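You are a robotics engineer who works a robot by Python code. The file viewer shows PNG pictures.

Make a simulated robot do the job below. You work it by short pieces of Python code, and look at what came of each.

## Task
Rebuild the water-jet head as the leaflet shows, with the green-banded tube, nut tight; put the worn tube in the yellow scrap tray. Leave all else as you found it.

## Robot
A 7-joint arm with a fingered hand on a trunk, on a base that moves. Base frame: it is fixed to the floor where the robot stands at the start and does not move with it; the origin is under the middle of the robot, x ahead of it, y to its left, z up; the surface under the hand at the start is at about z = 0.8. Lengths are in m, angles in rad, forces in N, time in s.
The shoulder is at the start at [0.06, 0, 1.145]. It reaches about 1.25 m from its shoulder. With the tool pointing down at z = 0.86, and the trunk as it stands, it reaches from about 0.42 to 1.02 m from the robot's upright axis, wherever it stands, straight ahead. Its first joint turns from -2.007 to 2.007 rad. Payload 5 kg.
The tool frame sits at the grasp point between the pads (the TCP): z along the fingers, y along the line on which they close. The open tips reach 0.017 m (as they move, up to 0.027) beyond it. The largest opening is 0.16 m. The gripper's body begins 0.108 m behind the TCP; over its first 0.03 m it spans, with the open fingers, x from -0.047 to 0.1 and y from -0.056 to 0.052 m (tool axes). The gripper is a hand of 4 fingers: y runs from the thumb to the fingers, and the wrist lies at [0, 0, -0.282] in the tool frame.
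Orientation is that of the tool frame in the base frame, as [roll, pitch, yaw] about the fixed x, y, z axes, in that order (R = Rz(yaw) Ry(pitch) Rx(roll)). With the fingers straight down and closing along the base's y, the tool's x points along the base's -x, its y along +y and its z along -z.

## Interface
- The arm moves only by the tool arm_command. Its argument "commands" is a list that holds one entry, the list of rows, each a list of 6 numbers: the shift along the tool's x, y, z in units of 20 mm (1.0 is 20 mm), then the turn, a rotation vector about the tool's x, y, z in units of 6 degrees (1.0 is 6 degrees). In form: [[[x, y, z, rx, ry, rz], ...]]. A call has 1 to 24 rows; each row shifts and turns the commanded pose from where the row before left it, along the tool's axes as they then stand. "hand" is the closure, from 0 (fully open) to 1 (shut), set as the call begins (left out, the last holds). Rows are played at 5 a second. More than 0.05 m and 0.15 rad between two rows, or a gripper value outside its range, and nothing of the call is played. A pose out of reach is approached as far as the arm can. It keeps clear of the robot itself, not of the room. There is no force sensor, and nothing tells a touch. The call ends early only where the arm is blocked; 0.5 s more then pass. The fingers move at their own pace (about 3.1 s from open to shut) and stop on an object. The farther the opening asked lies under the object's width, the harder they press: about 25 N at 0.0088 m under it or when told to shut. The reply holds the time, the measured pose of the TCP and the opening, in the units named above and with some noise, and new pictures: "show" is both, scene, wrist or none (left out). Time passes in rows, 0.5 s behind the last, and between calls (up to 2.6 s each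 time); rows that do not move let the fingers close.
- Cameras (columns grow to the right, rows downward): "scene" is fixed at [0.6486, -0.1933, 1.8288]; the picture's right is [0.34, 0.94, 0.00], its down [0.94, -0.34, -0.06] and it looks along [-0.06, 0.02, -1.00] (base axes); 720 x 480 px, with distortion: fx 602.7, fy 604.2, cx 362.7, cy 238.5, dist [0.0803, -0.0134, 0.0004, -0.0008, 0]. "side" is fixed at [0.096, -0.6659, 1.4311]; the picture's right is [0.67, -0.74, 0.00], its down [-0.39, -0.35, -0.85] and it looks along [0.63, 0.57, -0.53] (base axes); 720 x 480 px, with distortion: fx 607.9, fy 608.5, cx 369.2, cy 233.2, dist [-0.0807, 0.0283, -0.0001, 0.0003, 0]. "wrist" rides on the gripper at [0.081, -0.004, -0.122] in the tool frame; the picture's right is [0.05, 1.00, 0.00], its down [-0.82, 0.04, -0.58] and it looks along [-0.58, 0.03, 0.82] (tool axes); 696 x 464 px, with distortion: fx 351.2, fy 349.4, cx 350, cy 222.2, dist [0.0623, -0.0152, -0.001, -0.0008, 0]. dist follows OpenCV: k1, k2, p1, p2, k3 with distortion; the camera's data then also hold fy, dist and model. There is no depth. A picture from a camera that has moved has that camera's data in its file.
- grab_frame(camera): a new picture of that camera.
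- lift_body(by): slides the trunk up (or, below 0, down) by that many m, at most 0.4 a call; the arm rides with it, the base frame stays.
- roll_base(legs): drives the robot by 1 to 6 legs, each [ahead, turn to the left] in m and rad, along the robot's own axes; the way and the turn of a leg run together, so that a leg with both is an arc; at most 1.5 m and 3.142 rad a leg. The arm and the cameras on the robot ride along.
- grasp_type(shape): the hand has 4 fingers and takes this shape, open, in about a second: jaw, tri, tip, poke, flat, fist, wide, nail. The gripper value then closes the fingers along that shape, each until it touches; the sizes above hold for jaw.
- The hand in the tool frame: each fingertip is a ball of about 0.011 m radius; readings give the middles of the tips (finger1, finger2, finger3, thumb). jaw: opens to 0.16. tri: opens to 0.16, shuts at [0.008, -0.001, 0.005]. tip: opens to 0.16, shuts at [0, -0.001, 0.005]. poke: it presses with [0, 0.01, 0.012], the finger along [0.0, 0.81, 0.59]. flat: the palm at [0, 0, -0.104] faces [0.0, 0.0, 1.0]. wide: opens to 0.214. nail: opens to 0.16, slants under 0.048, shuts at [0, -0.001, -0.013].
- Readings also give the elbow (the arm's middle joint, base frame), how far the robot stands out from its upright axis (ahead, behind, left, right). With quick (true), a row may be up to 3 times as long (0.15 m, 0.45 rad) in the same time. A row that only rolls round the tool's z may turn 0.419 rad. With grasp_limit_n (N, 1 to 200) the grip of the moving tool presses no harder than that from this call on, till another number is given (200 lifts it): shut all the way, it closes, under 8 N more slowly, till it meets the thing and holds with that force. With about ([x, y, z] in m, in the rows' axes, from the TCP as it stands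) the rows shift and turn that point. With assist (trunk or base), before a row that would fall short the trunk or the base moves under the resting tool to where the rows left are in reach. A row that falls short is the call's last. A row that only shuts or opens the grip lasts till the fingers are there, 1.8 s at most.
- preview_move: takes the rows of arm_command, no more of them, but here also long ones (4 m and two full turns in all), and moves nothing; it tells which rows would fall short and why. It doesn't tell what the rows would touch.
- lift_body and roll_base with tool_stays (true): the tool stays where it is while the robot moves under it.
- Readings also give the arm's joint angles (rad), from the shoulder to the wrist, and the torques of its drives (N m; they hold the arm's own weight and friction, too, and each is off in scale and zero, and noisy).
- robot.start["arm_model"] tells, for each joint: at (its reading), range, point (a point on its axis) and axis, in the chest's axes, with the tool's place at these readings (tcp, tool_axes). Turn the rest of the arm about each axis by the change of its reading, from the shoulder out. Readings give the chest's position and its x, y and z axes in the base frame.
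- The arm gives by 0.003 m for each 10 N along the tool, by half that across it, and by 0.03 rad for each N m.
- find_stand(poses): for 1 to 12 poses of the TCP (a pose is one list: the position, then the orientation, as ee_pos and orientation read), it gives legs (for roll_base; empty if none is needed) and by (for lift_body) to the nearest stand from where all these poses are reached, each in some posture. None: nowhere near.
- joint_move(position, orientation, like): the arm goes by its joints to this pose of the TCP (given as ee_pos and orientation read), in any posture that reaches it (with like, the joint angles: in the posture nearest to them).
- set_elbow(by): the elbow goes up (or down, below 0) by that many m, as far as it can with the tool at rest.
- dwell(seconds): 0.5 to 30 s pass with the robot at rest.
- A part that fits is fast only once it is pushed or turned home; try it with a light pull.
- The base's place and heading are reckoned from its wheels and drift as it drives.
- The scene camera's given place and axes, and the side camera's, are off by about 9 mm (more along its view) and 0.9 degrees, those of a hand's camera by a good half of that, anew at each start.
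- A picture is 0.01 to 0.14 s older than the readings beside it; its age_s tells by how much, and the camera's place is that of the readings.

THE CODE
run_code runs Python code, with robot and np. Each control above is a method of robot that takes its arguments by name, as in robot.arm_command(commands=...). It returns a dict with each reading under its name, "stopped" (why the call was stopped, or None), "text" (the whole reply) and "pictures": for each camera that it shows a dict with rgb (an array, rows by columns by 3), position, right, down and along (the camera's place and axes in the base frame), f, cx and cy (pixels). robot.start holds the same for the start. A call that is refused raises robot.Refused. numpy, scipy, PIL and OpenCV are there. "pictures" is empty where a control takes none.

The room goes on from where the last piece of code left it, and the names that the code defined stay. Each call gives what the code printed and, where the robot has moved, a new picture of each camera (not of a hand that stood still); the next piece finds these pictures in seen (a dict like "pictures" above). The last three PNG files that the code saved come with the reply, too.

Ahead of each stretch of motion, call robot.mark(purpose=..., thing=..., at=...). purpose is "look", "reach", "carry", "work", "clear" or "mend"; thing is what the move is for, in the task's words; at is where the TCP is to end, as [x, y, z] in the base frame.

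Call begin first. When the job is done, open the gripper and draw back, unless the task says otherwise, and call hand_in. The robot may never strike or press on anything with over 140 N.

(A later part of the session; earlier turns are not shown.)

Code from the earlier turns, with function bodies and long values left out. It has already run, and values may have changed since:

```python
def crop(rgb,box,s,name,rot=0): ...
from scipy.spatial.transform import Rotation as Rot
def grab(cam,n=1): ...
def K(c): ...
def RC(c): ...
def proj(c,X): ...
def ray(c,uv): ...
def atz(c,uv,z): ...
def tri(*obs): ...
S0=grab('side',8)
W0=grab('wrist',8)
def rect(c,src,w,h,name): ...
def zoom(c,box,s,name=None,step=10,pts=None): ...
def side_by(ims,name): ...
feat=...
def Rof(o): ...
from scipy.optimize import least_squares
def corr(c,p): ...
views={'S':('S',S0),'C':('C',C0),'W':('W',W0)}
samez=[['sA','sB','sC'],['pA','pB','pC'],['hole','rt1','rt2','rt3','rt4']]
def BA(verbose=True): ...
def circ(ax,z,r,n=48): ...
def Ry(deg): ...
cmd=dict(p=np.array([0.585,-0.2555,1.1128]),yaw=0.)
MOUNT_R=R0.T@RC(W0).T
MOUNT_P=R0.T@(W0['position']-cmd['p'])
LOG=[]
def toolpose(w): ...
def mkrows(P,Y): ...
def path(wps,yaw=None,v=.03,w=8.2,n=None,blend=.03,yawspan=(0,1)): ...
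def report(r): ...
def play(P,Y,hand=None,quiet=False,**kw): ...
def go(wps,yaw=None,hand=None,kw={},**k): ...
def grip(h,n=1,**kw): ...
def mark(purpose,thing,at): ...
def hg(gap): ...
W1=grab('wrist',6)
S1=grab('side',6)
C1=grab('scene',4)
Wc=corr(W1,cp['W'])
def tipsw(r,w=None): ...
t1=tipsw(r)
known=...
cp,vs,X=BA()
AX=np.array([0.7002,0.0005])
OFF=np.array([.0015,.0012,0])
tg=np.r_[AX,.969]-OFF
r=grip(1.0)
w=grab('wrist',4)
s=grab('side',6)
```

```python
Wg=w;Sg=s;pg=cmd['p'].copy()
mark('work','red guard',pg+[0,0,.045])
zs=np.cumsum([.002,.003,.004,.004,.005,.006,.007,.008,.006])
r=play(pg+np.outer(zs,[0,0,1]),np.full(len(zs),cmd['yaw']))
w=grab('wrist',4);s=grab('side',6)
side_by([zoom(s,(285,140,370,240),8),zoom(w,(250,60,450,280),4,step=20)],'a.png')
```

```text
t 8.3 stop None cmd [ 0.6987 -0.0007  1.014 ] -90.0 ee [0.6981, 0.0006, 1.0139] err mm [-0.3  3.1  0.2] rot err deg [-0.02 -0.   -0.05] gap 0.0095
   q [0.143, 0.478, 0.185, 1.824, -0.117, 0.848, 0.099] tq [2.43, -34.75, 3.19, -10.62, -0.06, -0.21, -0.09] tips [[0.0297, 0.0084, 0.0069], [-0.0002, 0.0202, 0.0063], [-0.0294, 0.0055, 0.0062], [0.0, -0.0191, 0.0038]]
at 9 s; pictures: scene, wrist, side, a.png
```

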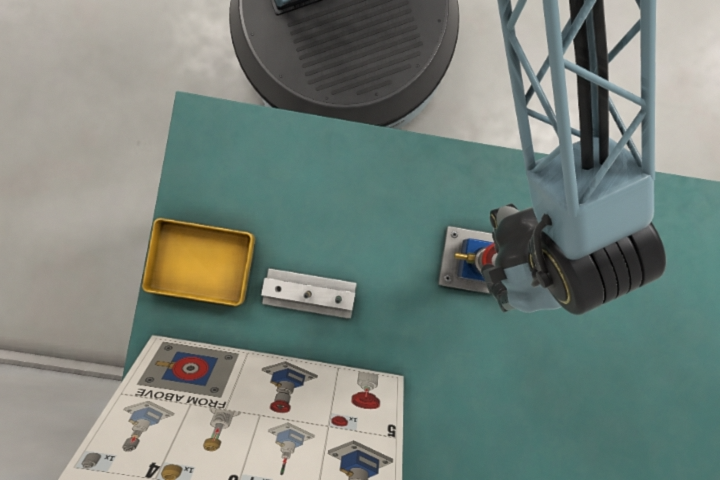

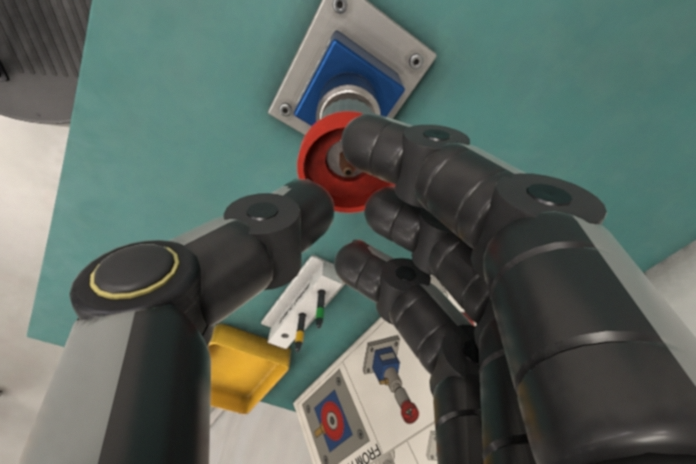

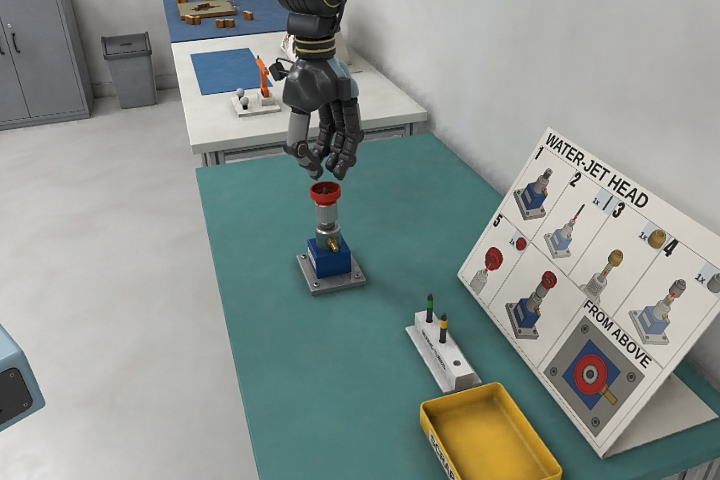

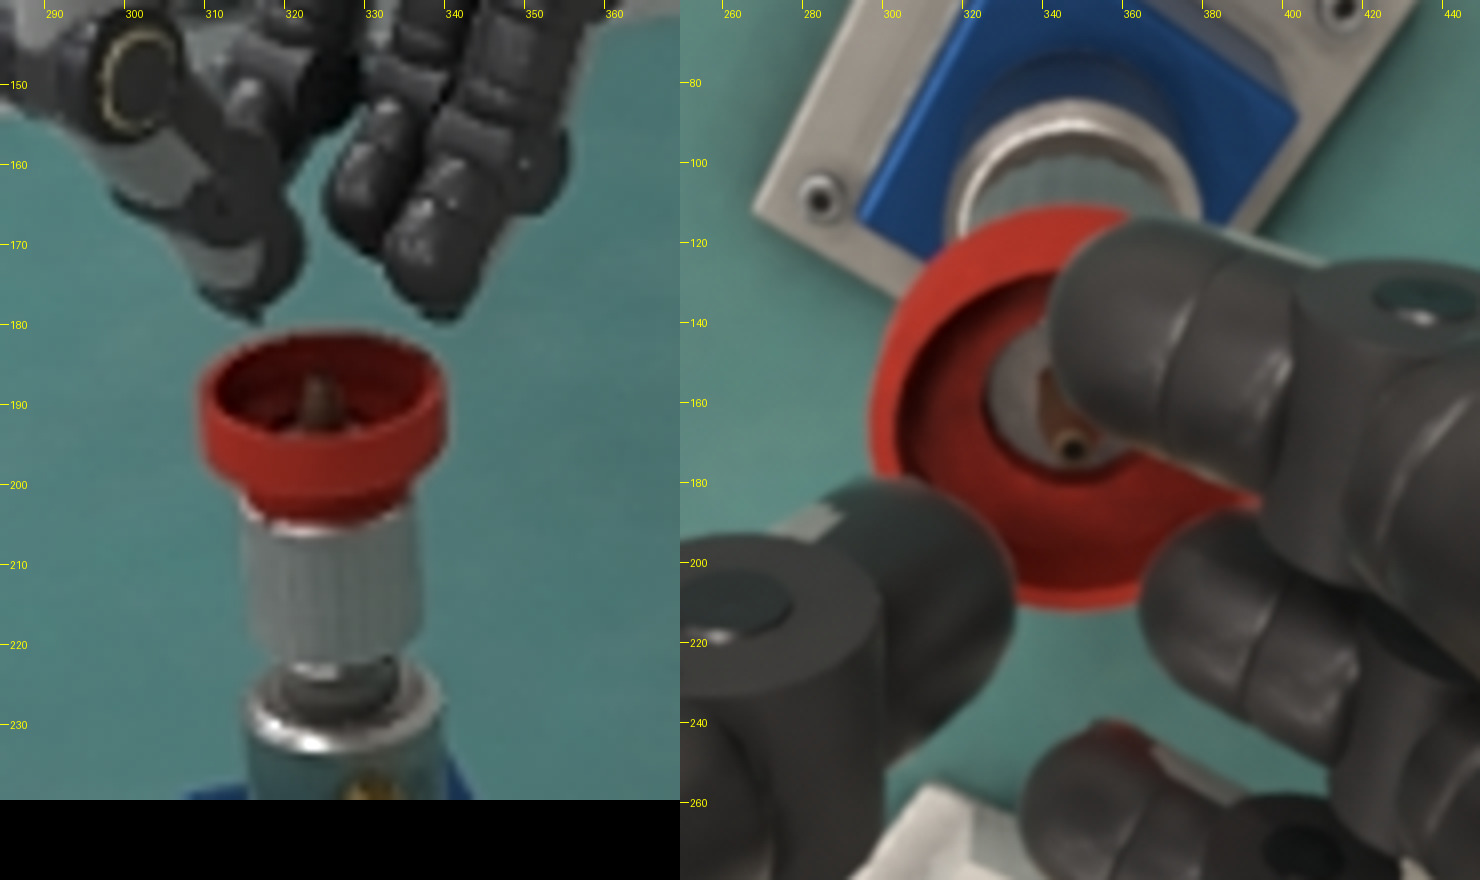

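```python
def mount_est():
    Ps=[];Rs=[]
    for L in LOG:
        p=np.array(L['r']['ee_pos']);Rt=Rof(L['r']['orientation'])
        Ps.append(Rt.T@(L['cam']['position']-p));Rs.append(Rt.T@RC(L['cam']).T)
    return np.array(Ps),Rs
Ps,Rs=mount_est();print(Ps.round(4),MOUNT_P);print([np.degrees(Rot.from_matrix(R_@MOUNT_R.T).as_rotvec()).round(2) for R_ in Rs])
MOUNT_P=np.array([.081,-.004,-.122])
def camtool():
    c=dict(W0);c['position']=MOUNT_P.copy();c['right'],c['down'],c['along']=MOUNT_R.T;return corr(c,cp['W'])
CT=camtool();print(CT['position'],CT['along'])
zoom(Wg,(250,90,450,300),6,'a.png')
print(atz(CT,(347.7,224.7),0.969-.9739))
prof=[(0.9697,.0262),(0.957,.0262),(0.949,.016),(0.9455,.016),(0.9455,.018),(0.913,.018)]
zoom(S0,(300,175,350,230),18,'b.png',pts=proj(vs['S'],np.vstack([circ(AX,z,r,40) for z,r in prof])))
```

```text
[[ 0.0816 -0.0045 -0.1209]
 [ 0.0822 -0.004  -0.1204]
 [ 0.081  -0.0042 -0.1215]
 [ 0.0821 -0.0036 -0.1223]] [ 0.0807 -0.0042 -0.1217]
[array([-0.01,  0.11,  0.08]), array([-0.09,  0.03,  0.02]), array([0.07, 0.13, 0.16]), array([0.09, 0.15, 0.07])]
[ 0.08141194 -0.00356086 -0.12011793] [-0.57746704  0.04044336  0.81541165]
[-0.00148257  0.00130305 -0.0049    ]
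at 9 s; pictures: a.png, b.png
```

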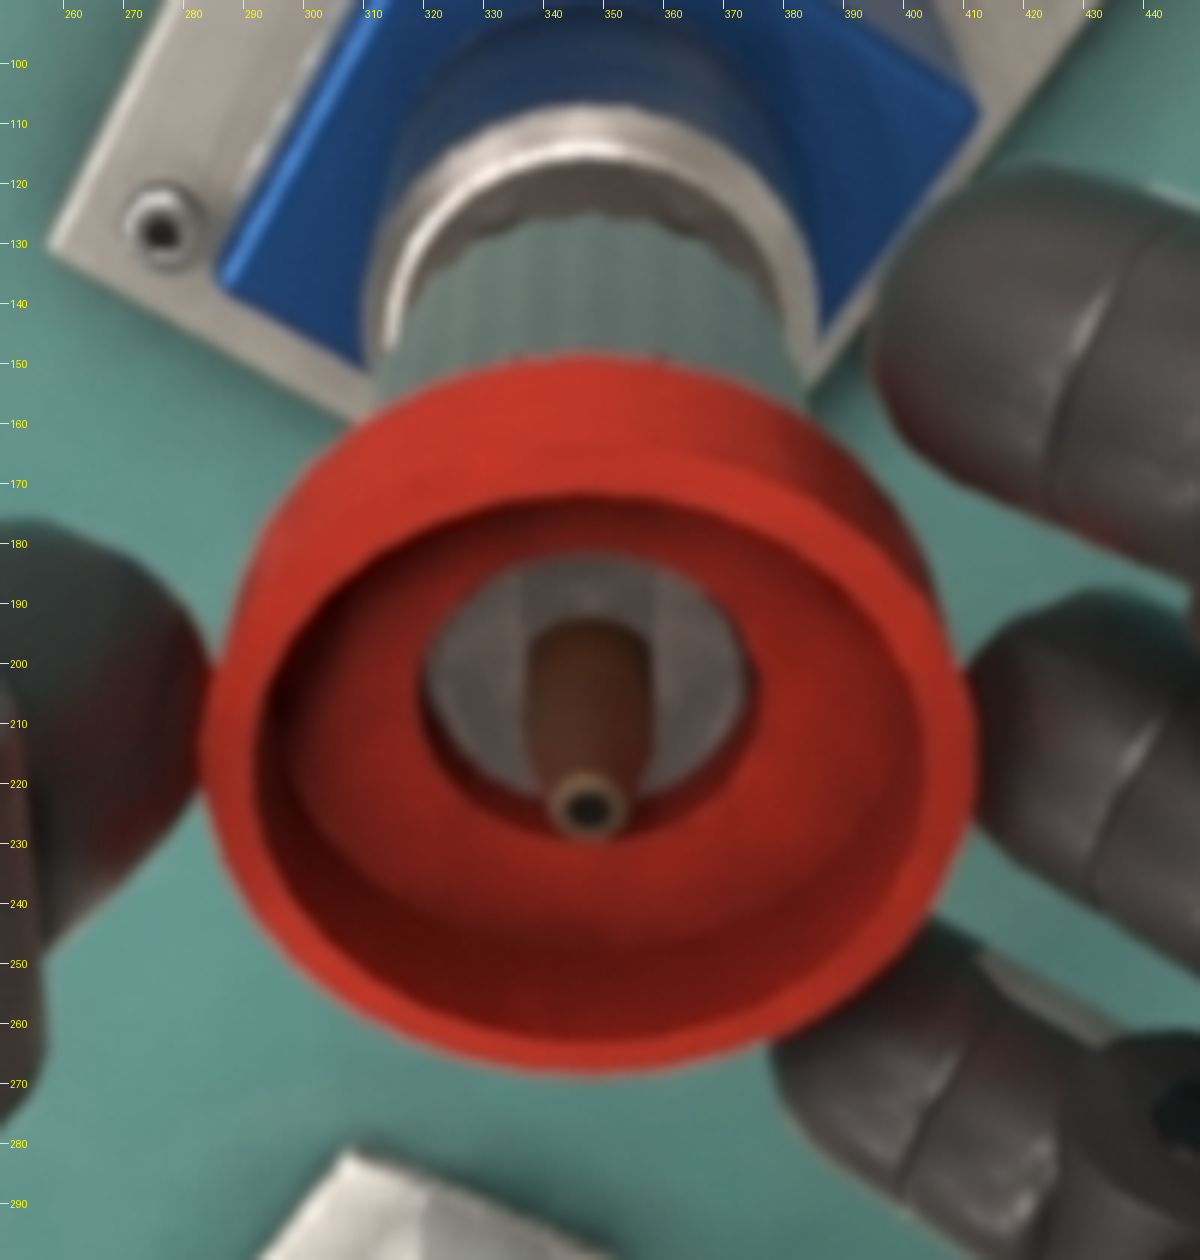

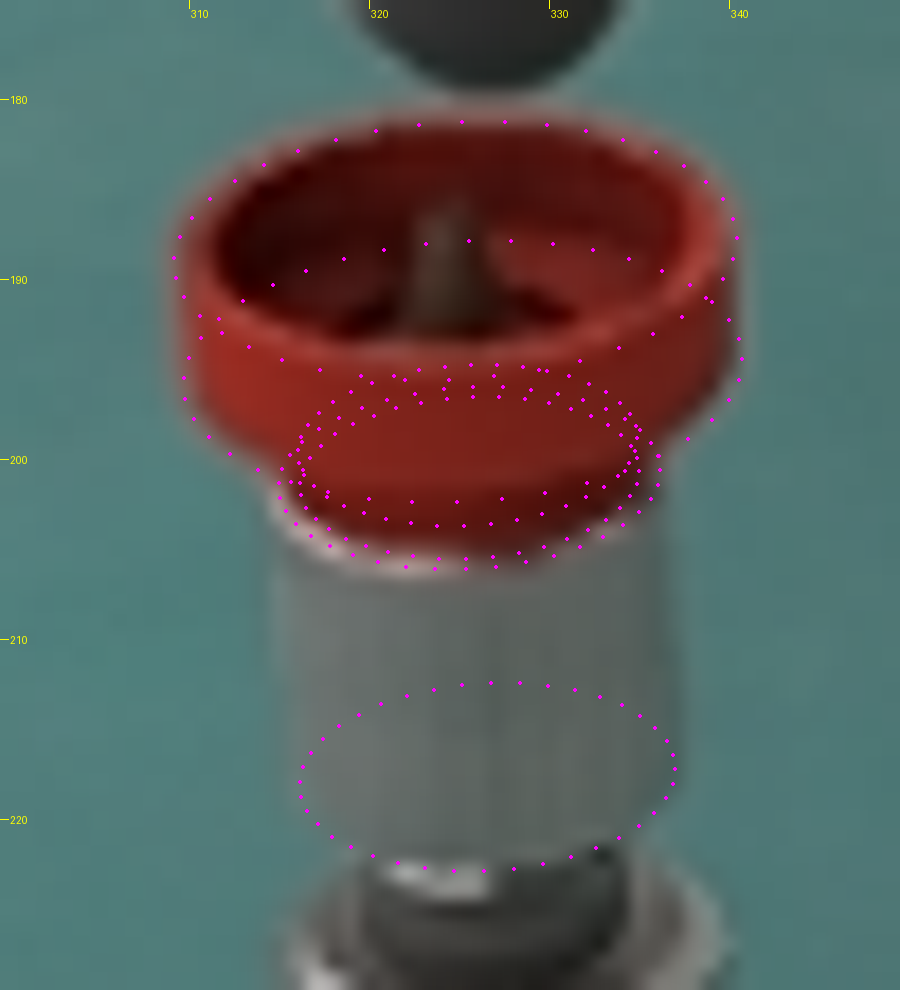

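```python
tg=np.array([.6997,-.0015,.960])
mark('mend','red guard',tg)
P,Y=path([tg],v=.015)
r=play(np.vstack([cmd['p'],P]),np.r_[Y[0],Y],hand=hg(.068))
r=grip(1.0,n=3)
Wg=grab('wrist',4);Sg=grab('side',6);pg=cmd['p'].copy()
side_by([zoom(Sg,(285,140,370,240),8),zoom(Wg,(250,100,450,320),4,step=20)],'a.png')
```

```text
t 11.7 stop None cmd [ 0.6997 -0.0015  0.96  ] -90.0 ee [0.7, 0.0006, 0.9612] err mm [ 0.6  2.2 -0.1] rot err deg [-0.09  0.01 -0.15] gap 0.0673
   q [0.15, 0.55, 0.194, 1.85, -0.152, 0.756, 0.127] tq [2.45, -36.79, 3.82, -9.31, 0.0, -0.39, -0.19] tips [[0.0298, 0.0435, 0.0054], [0.0, 0.0437, 0.0064], [-0.0303, 0.0455, 0.0056], [-0.0001, -0.0461, 0.003]]
t 13.6 stop None cmd [ 0.6997 -0.0015  0.96  ] -90.0 ee [0.7, 0.0005, 0.9611] err mm [ 0.6  2.  -0.2] rot err deg [-0.08 -0.01 -0.15] gap 0.0399
   q [0.15, 0.55, 0.194, 1.85, -0.152, 0.756, 0.127] tq [2.12, -37.53, 3.48, -9.86, 0.07, -0.02, -0.15] tips [[0.0296, 0.0189, 0.0065], [-0.0007, 0.0341, 0.0071], [-0.0293, 0.0234, 0.0056], [0.0003, -0.0378, 0.0047]]
at 14 s; pictures: scene, wrist, side, a.png
```

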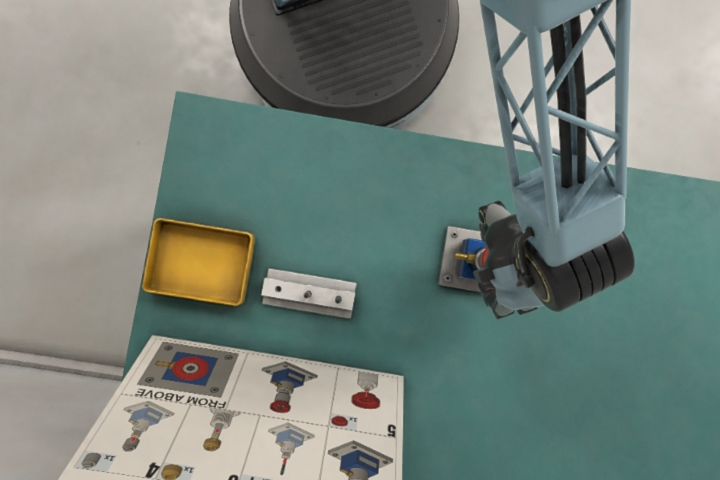

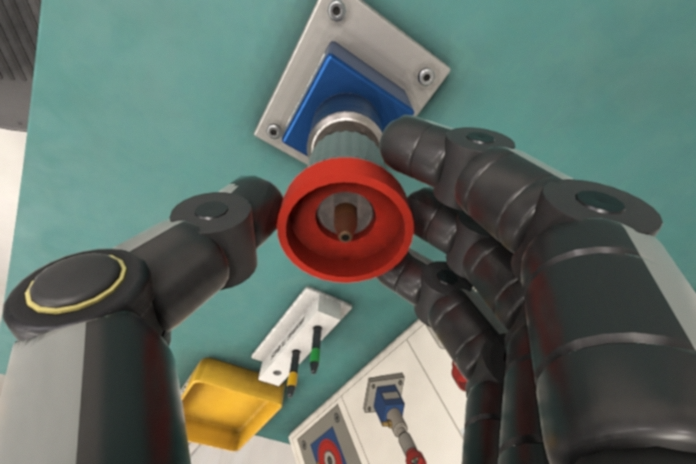

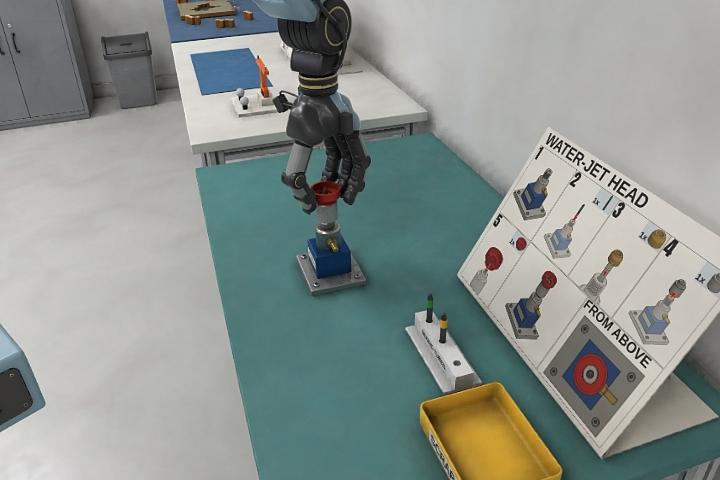

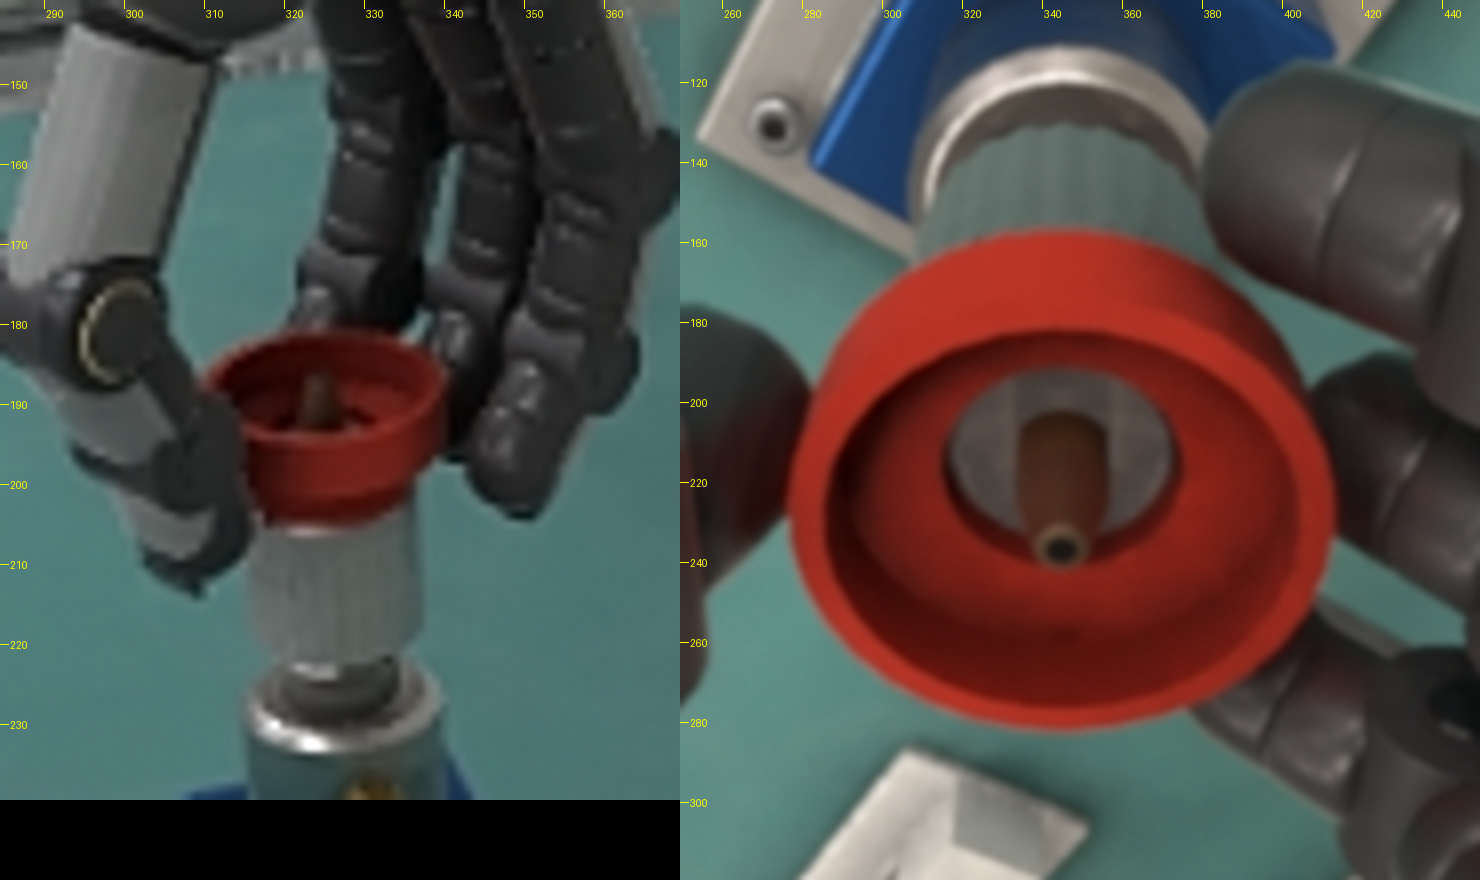

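```python
mark('work','red guard',pg+[0,0,.045])
zs=np.cumsum([.002,.002,.002,.002])
r=play(pg+np.outer(zs,[0,0,1]),np.full(len(zs),cmd['yaw']))
w=grab('wrist',4);s=grab('side',6)
side_by([zoom(s,(285,140,370,240),8),zoom(w,(250,100,450,320),4,step=20)],'a.png')
```

```text
t 14.9 stop None cmd [ 0.6997 -0.0015  0.968 ] -90.0 ee [0.7014, -0.0009, 0.9656] err mm [ 2.4  1.8 -2.6] rot err deg [-0.11  0.02 -0.14] gap 0.0329
   q [0.15, 0.543, 0.194, 1.845, -0.15, 0.768, 0.127] tq [3.11, -40.03, 2.76, -9.27, -0.29, 1.42, -0.08] tips [[0.0301, 0.0152, 0.0091], [-0.0007, 0.0341, 0.0071], [-0.0303, 0.0125, 0.0087], [-0.0008, -0.0388, 0.0037]]
at 15 s; pictures: scene, wrist, side, a.png
```

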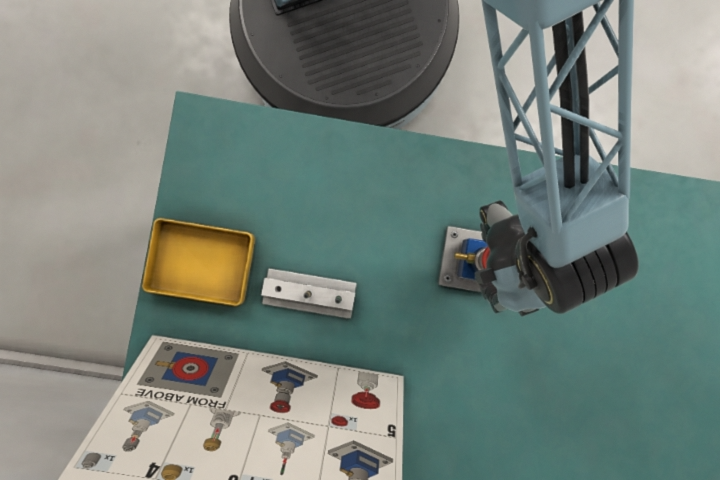

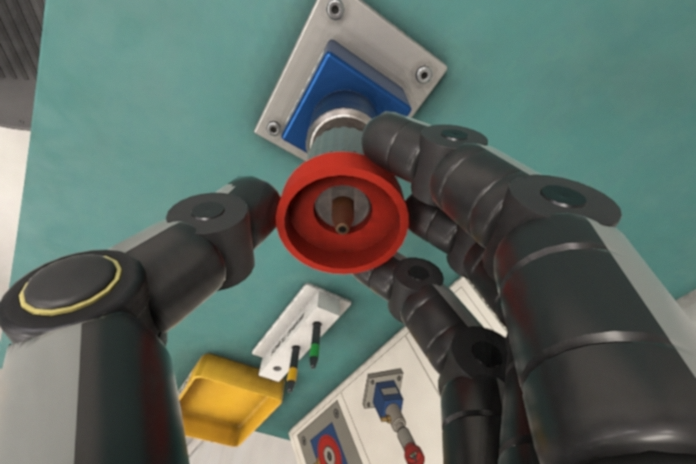

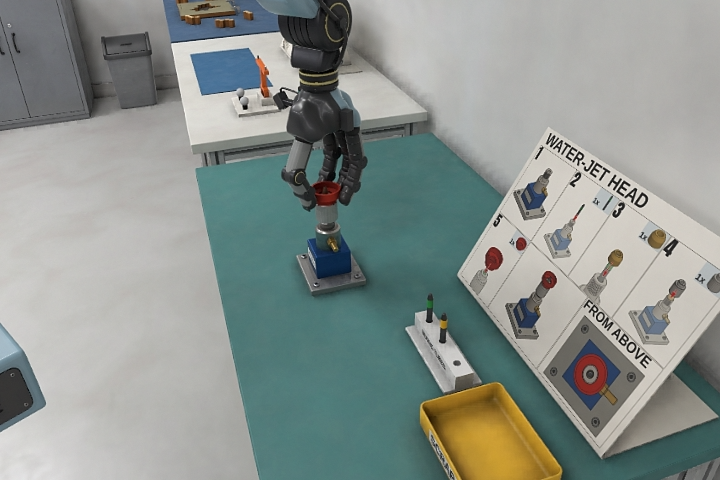

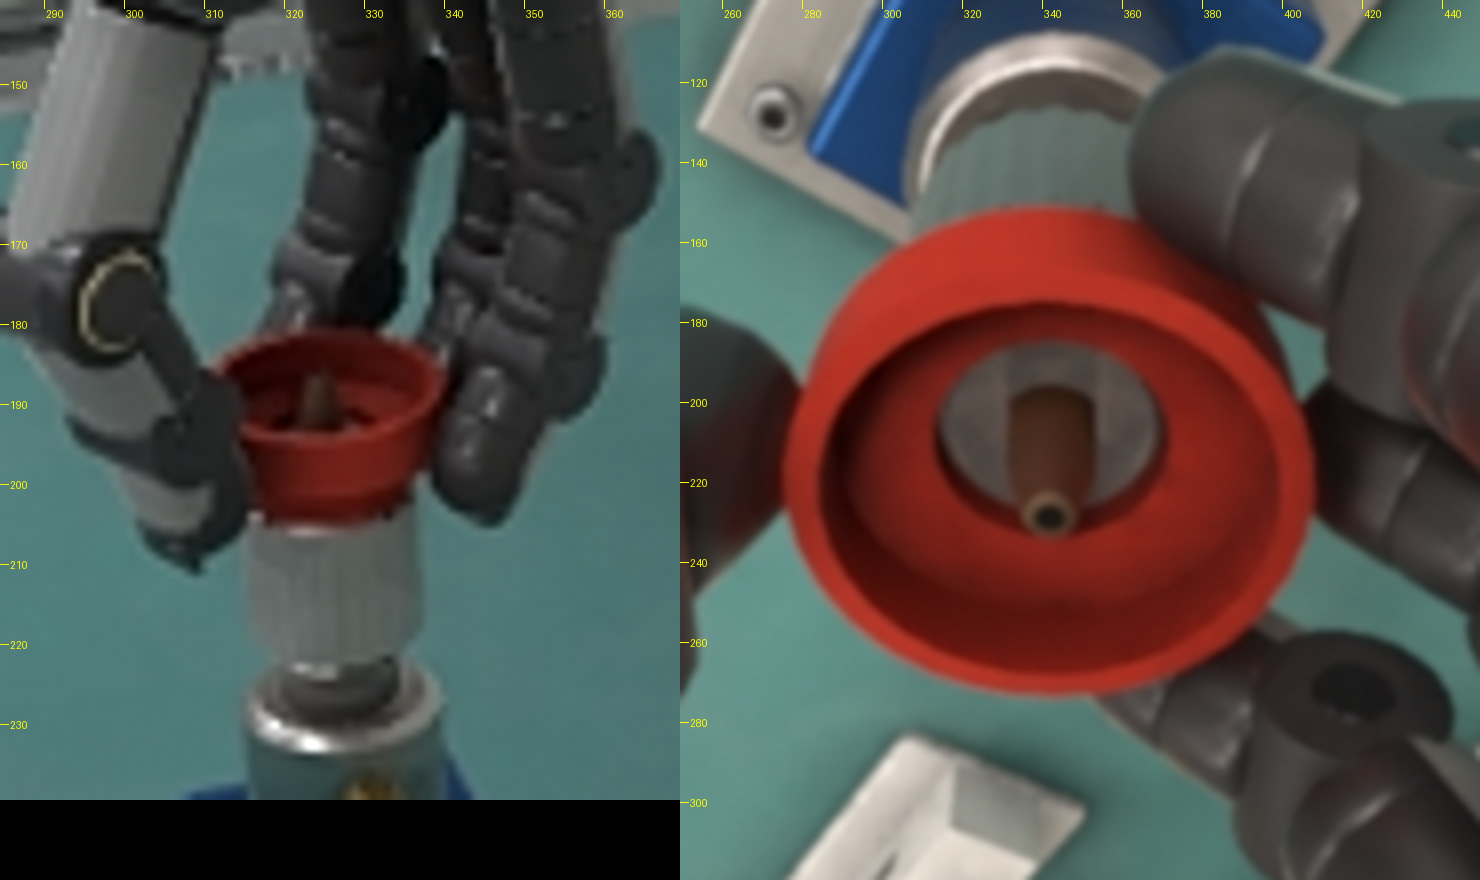

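```python
r=robot.dwell(seconds=1.5);report(r);print(r['text'])
w=grab('wrist',4);s=grab('side',6)
side_by([zoom(s,(285,140,370,240),8),zoom(w,(250,100,450,320),4,step=20)],'a.png')
```

```text
t 16.4 stop None cmd [ 0.6997 -0.0015  0.968 ] -90.0 ee [0.6991, -0.0008, 0.9688] err mm [1.1 1.6 1.3] rot err deg [-0.05 -0.01 -0.08] gap 0.0102
   q [0.152, 0.539, 0.195, 1.847, -0.148, 0.77, 0.124] tq [2.75, -35.32, 4.03, -8.71, 0.16, 0.14, -0.16] tips [[0.0304, -0.0047, 0.0032], [-0.0003, 0.0187, 0.0051], [-0.0296, -0.004, 0.0032], [0.0, -0.0149, -0.0003]]
t: 16.4
ee_pos: [0.6991, -0.0008, 0.9688]
orientation: [3.14, 0.003, 1.571]
finger_gap: 0.0102
shape: jaw
fingertips: [[0.0304, -0.0047, 0.0032], [-0.0003, 0.0187, 0.0051], [-0.0296, -0.004, 0.0032], [0.0, -0.0149, -0.0003]]
joint angles: [0.152, 0.539, 0.195, 1.847, -0.148, 0.77, 0.124]
joint torques: [2.75, -35.32, 4.03, -8.71, 0.16, 0.14, -0.16]
elbow: [0.3474, -0.0352, 1.5505]
trunk travel left (down, up): [-0.5, 0.49]
robot x, y, heading: [0.003, -0.0019, 0.003]
stands out: [0.771, 0.31, 0.35, 0.35]
chest position: [-0.0002, -0.0001, 1.1444]
chest axes: [[1.0, 0.0, 0.0], [0.0, 1.0, -0.0001], [0.0, 0.0001, 1.0]]
at 16 s; pictures: scene, wrist, side, a.png
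```

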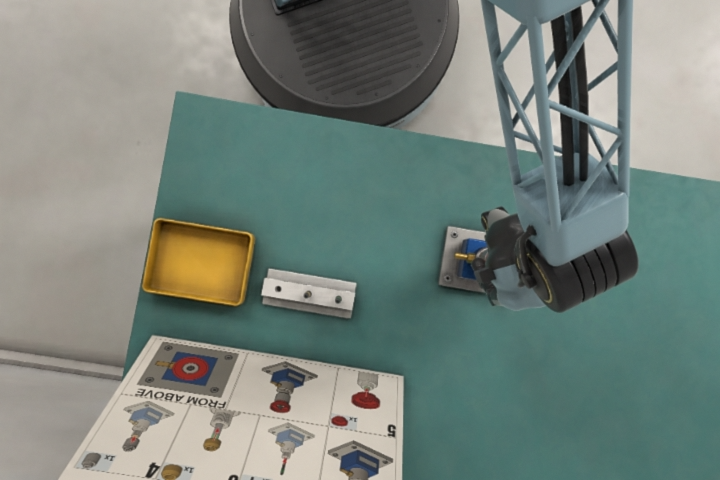

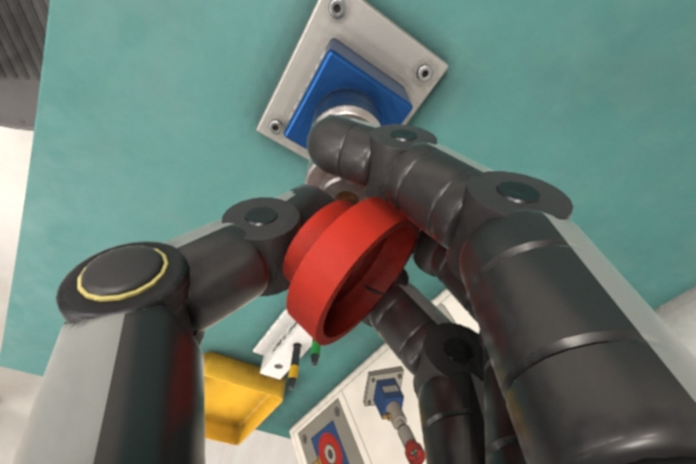

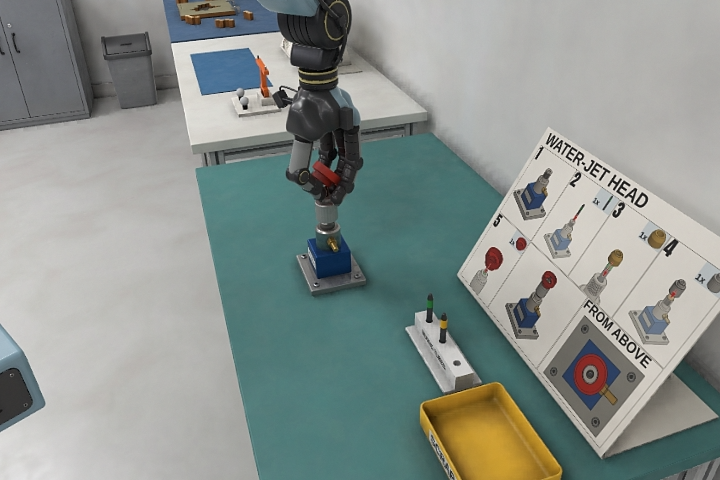

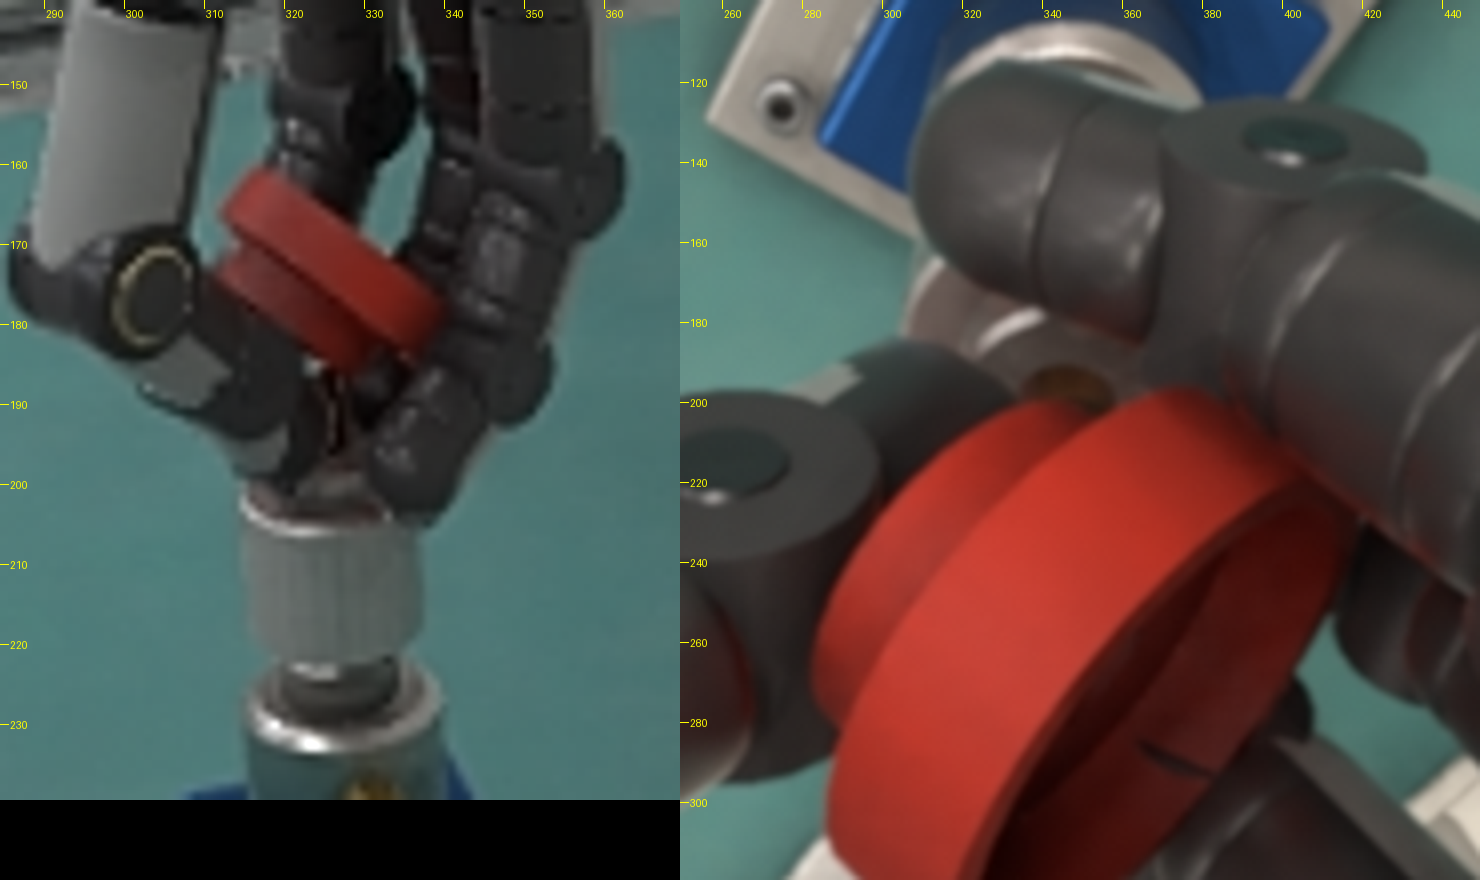

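```python
w=grab('wrist',6);s=grab('side',10);c=grab('scene',4)
Wt=w;St=s
zoom(s,(295,145,365,215),16,'a.png')
zoom(w,(220,130,470,370),5,'b.png',step=20)
zoom(c,(455,205,545,315),8,'c.png')
```

```text
at 16 s; pictures: a.png, b.png, c.png
```

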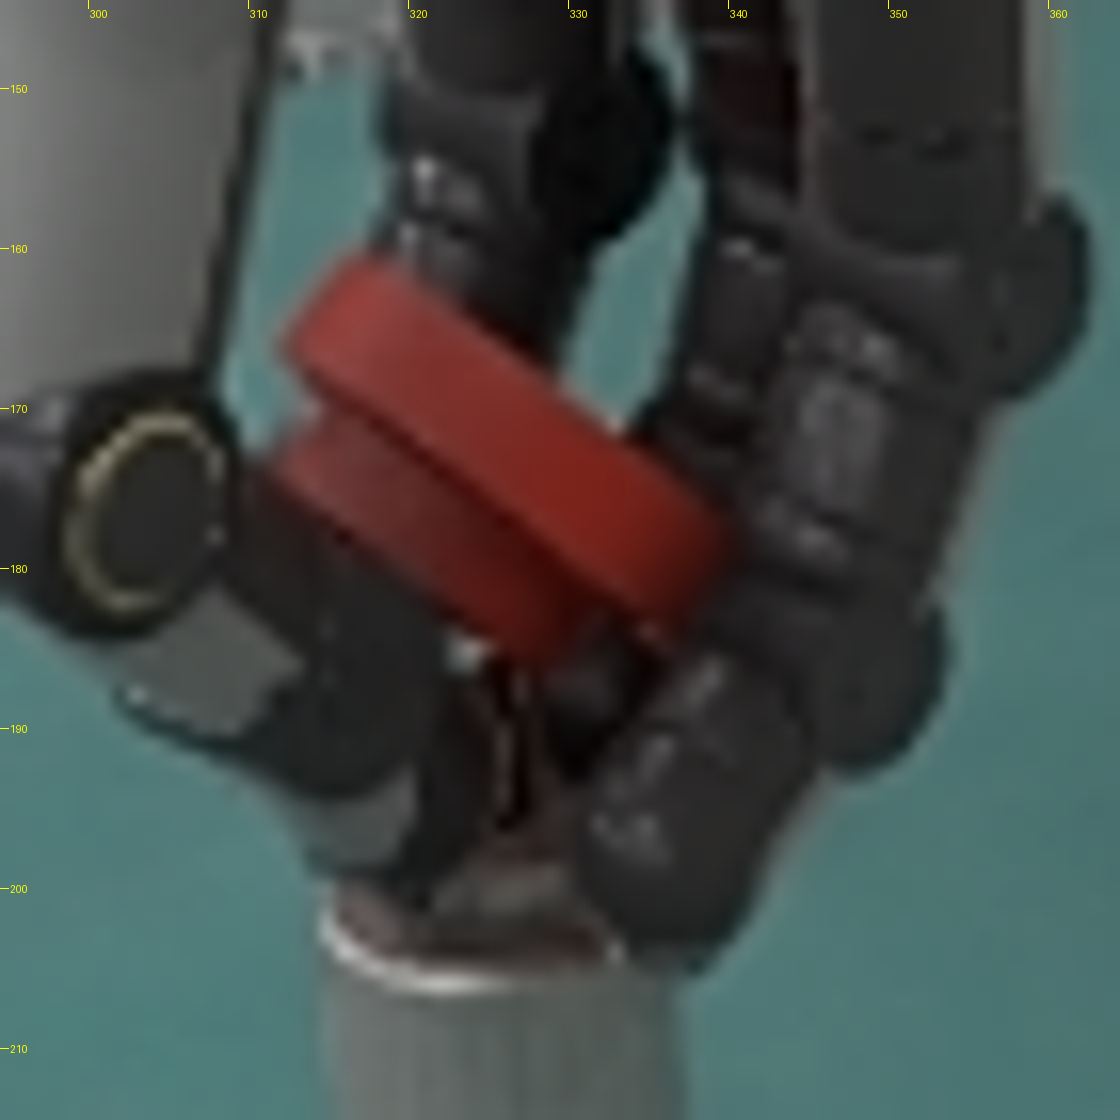

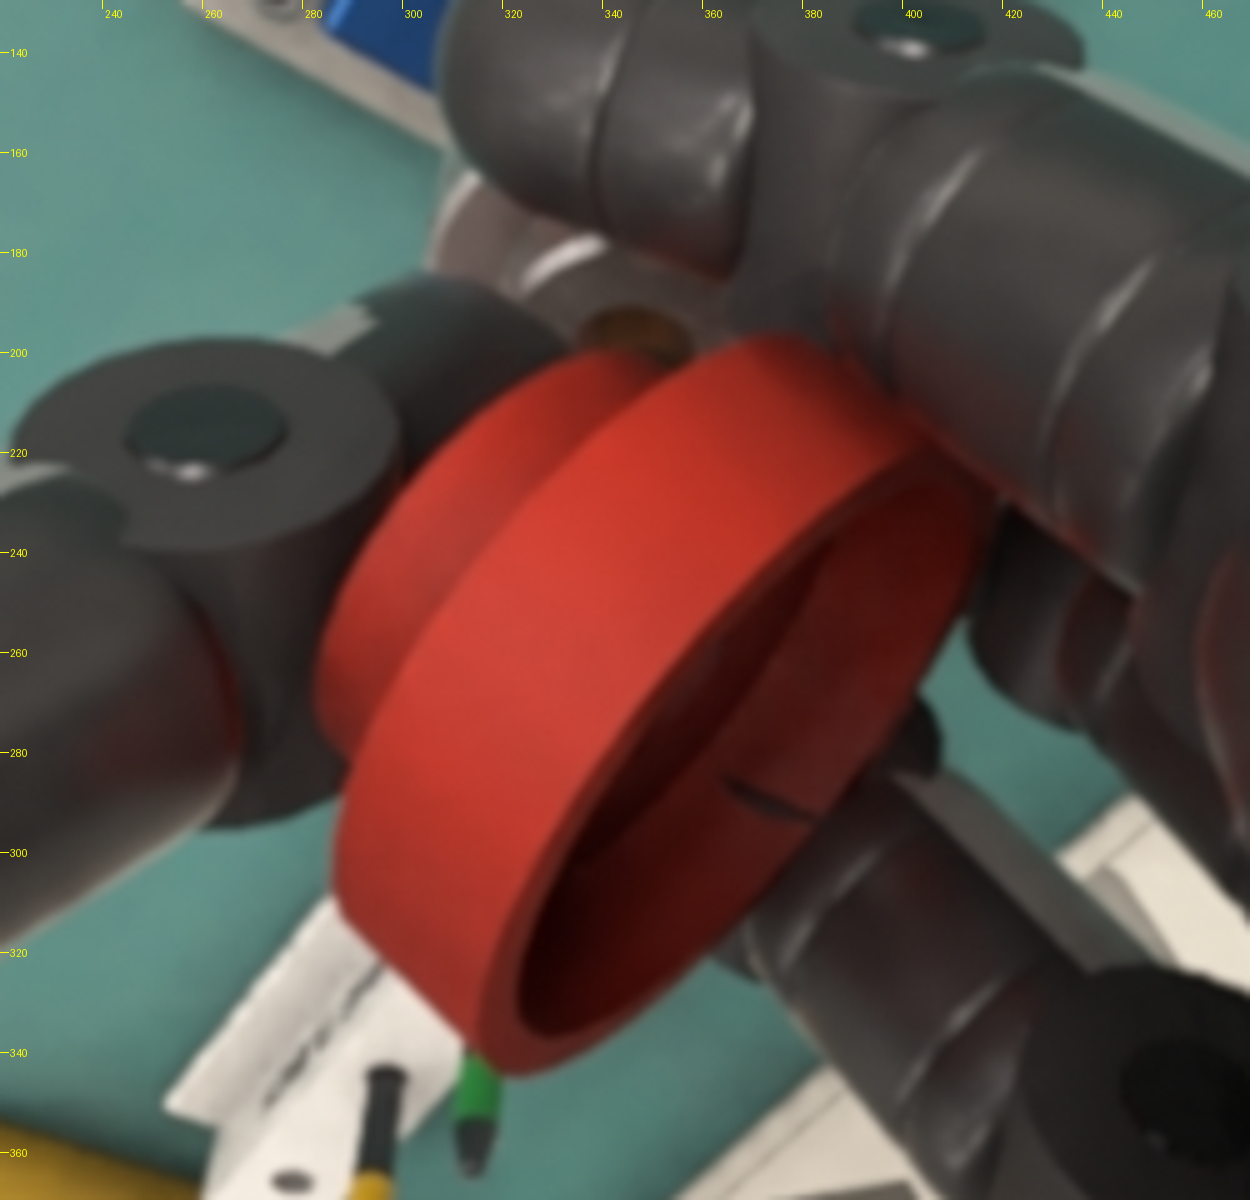

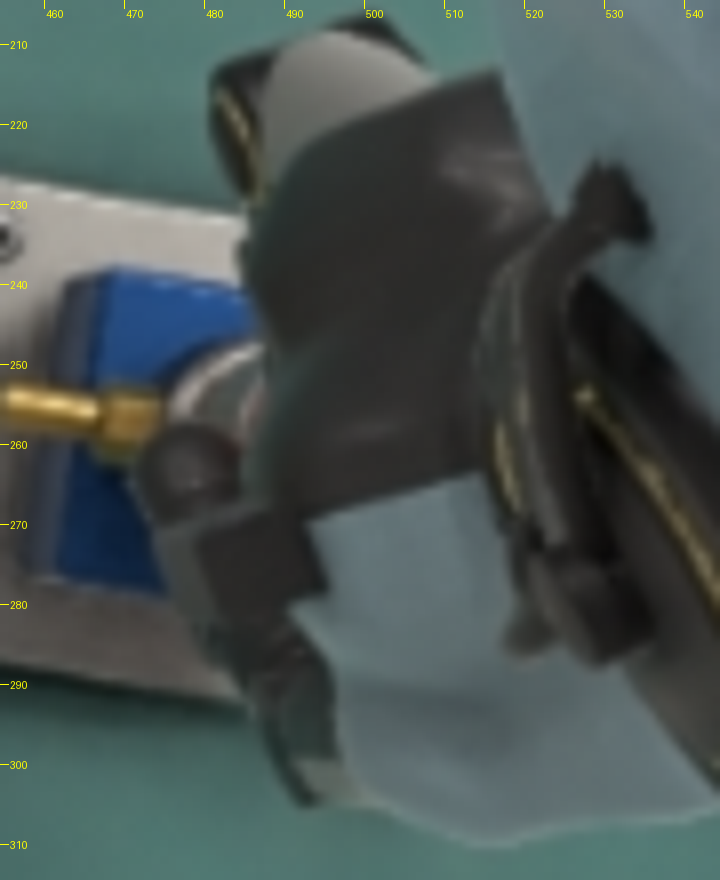

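```python
mark('mend','red guard',cmd['p']+[0,0,.035])
p0=cmd['p'].copy()
zs=np.cumsum([0,.001,.002,.003,.004,.005,.006,.006,.005,.003])
r=play(p0+np.outer(zs,[0,0,1]),np.full(len(zs),cmd['yaw']),grasp_limit_n=6)
w=grab('wrist',4);s=grab('side',8)
side_by([zoom(s,(285,120,370,230),8),zoom(w,(230,100,470,370),3,step=20)],'a.png')
```

```text
t 18.9 stop None cmd [ 0.6997 -0.0015  1.003 ] -90.0 ee [0.701, 0.0, 1.003] err mm [ 0.6  1.7 -0.3] rot err deg [-0.09 -0.07 -0.13] gap 0.0003
   q [0.157, 0.496, 0.202, 1.827, -0.134, 0.833, 0.113] tq [2.86, -35.39, 3.32, -10.18, 0.0, -0.06, -0.13] tips [[0.0297, 0.0053, 0.0049], [0.0007, 0.0079, 0.0059], [-0.03, 0.0055, 0.0055], [0.0001, -0.0139, 0.0027]]
at 19 s; pictures: scene, wrist, side, a.png
```

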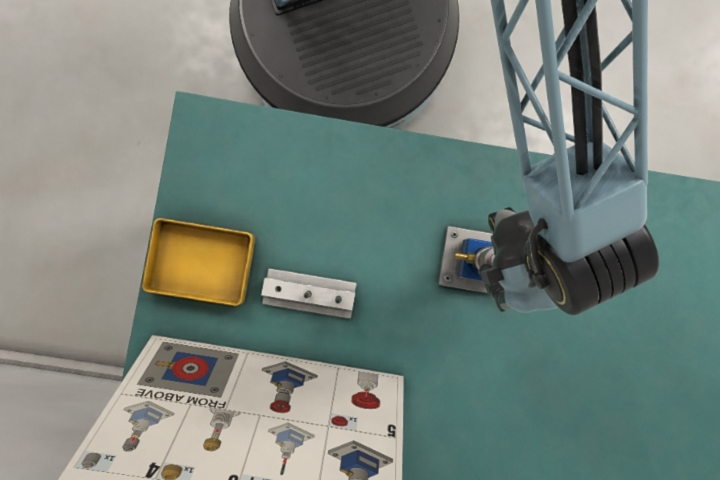

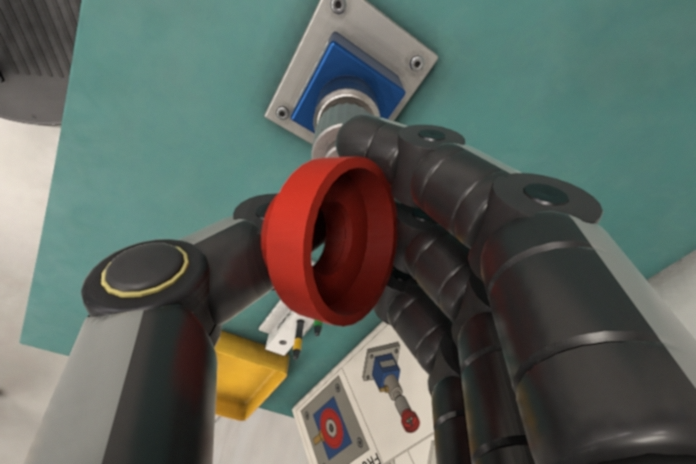

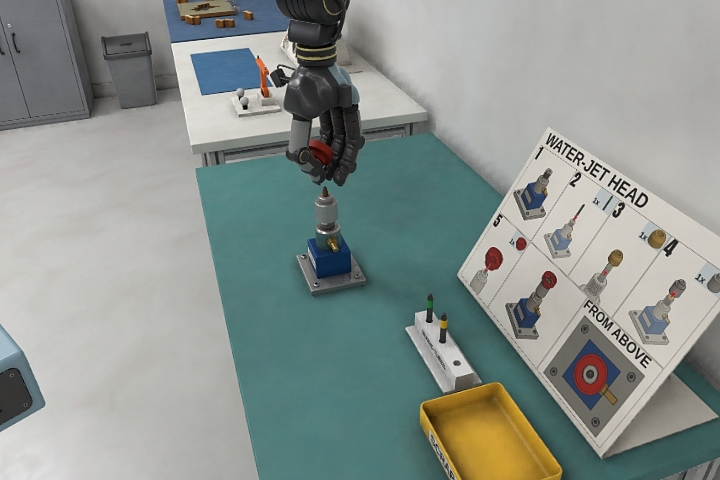

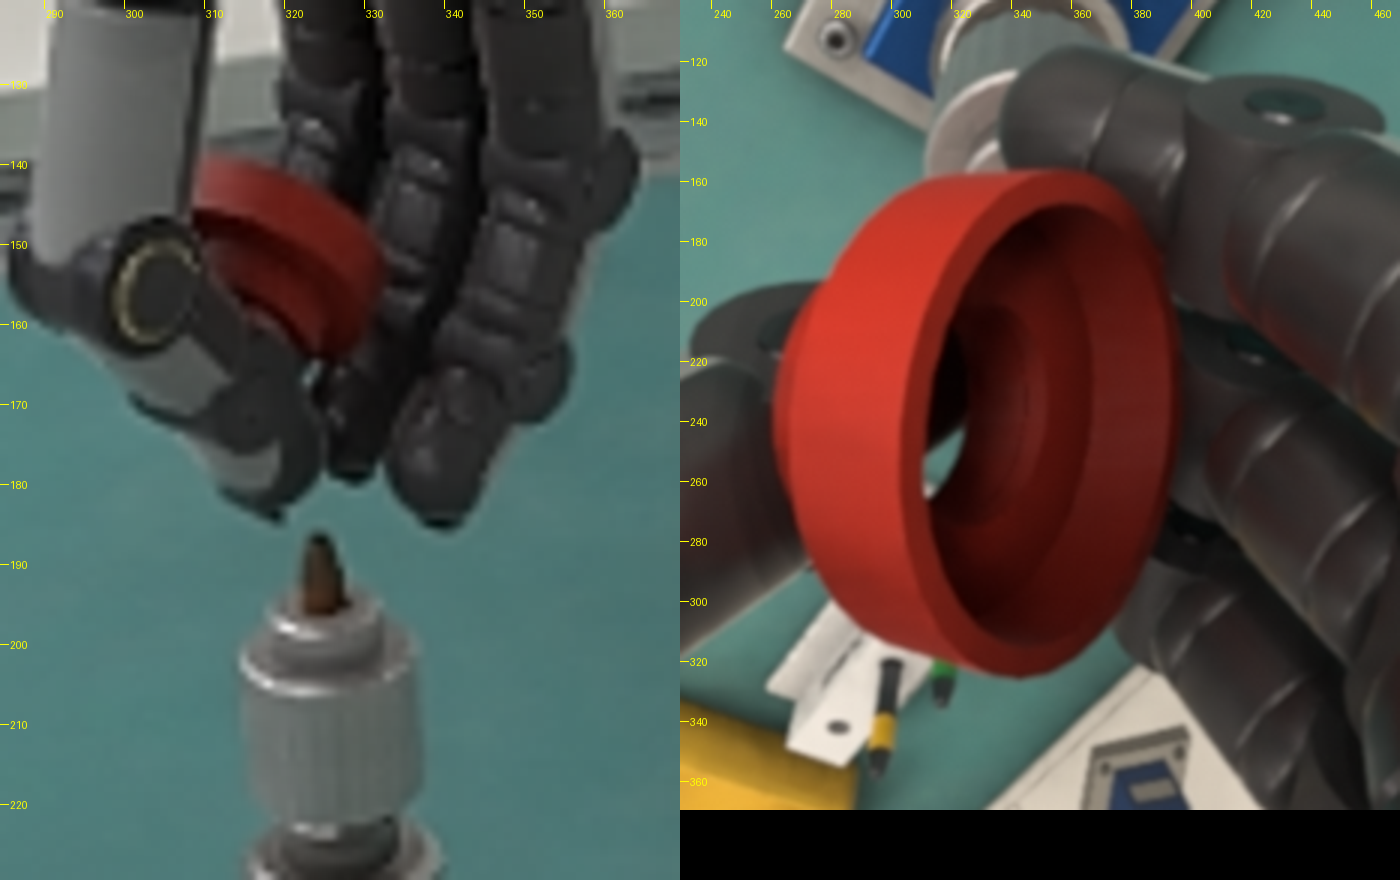

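```python
w=grab('wrist',6)
def fitcircle(c,uvs,r,c0,n0):
    D=np.array([ray(c,np.array(u,float)) for u in uvs])
    def res(x):
        n=x[3:]/np.linalg.norm(x[3:]);t=((x[:3]-c['position'])@n)/(D@n)
        Q=c['position']+D*t[:,None]
        return np.r_[(np.linalg.norm(Q-x[:3],axis=1)-r)*1000,np.linalg.norm(x[3:])-1]
    s=least_squares(res,np.r_[c0,n0],x_scale=[.01]*3+[1]*3);return s.x[:3],s.x[3:]/np.linalg.norm(s.x[3:]),s.fun.round(2)
def circ3(c,n,r,k=48):
    a=np.cross(n,[1,0,0.01]);a/=np.linalg.norm(a);b=np.cross(n,a);t=np.linspace(0,2*np.pi,k,endpoint=False)
    return c+r*(np.outer(np.cos(t),a)+np.outer(np.sin(t),b))
px=[(1045,170),(1100,182),(1150,240),(1178,340),(1180,420),(1160,530),(1110,625),(1020,677),(950,645),(912,560),(901,470),(908,370),(940,270),(990,200)]
uvs=[((x-680)/3+230-.5,y/3+100-.5) for x,y in px]
gc,gn,e=fitcircle(CT,uvs,.026,np.array([.01,0,-.03]),np.array([0,.7,-.7]));print(gc,gn,e)
model=lambda gc,gn:np.vstack([circ3(gc,gn,.026),circ3(gc-gn*.011,gn,.026),circ3(gc-gn*.023,gn,.017)])
zoom(w,(230,100,470,370),4,'a.png',step=20,pts=proj(CT,model(gc,gn)))
Mw=cmd['p']+[.0008,.0015,0]+model(gc,gn)@Ry(-90).T
zoom(s,(285,120,370,200),12,'b.png',pts=proj(vs['S'],Mw))
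print('tilt',np.degrees(np.arccos(-gn[2])),'com',gc-gn*.011)
```

```text
[ 0.01371791  0.00385763 -0.0342946 ] [ 0.32597389  0.80667263 -0.49297087] [ 0.08 -0.06 -0.02 -0.04 -0.01  0.18 -0.14 -0.16  0.33  0.   -0.2  -0.04  0.04  0.03  0.  ]
tilt 60.46396384347922 com [ 0.0101322  -0.00501577 -0.02887192]
at 19 s; pictures: a.png, b.png
```

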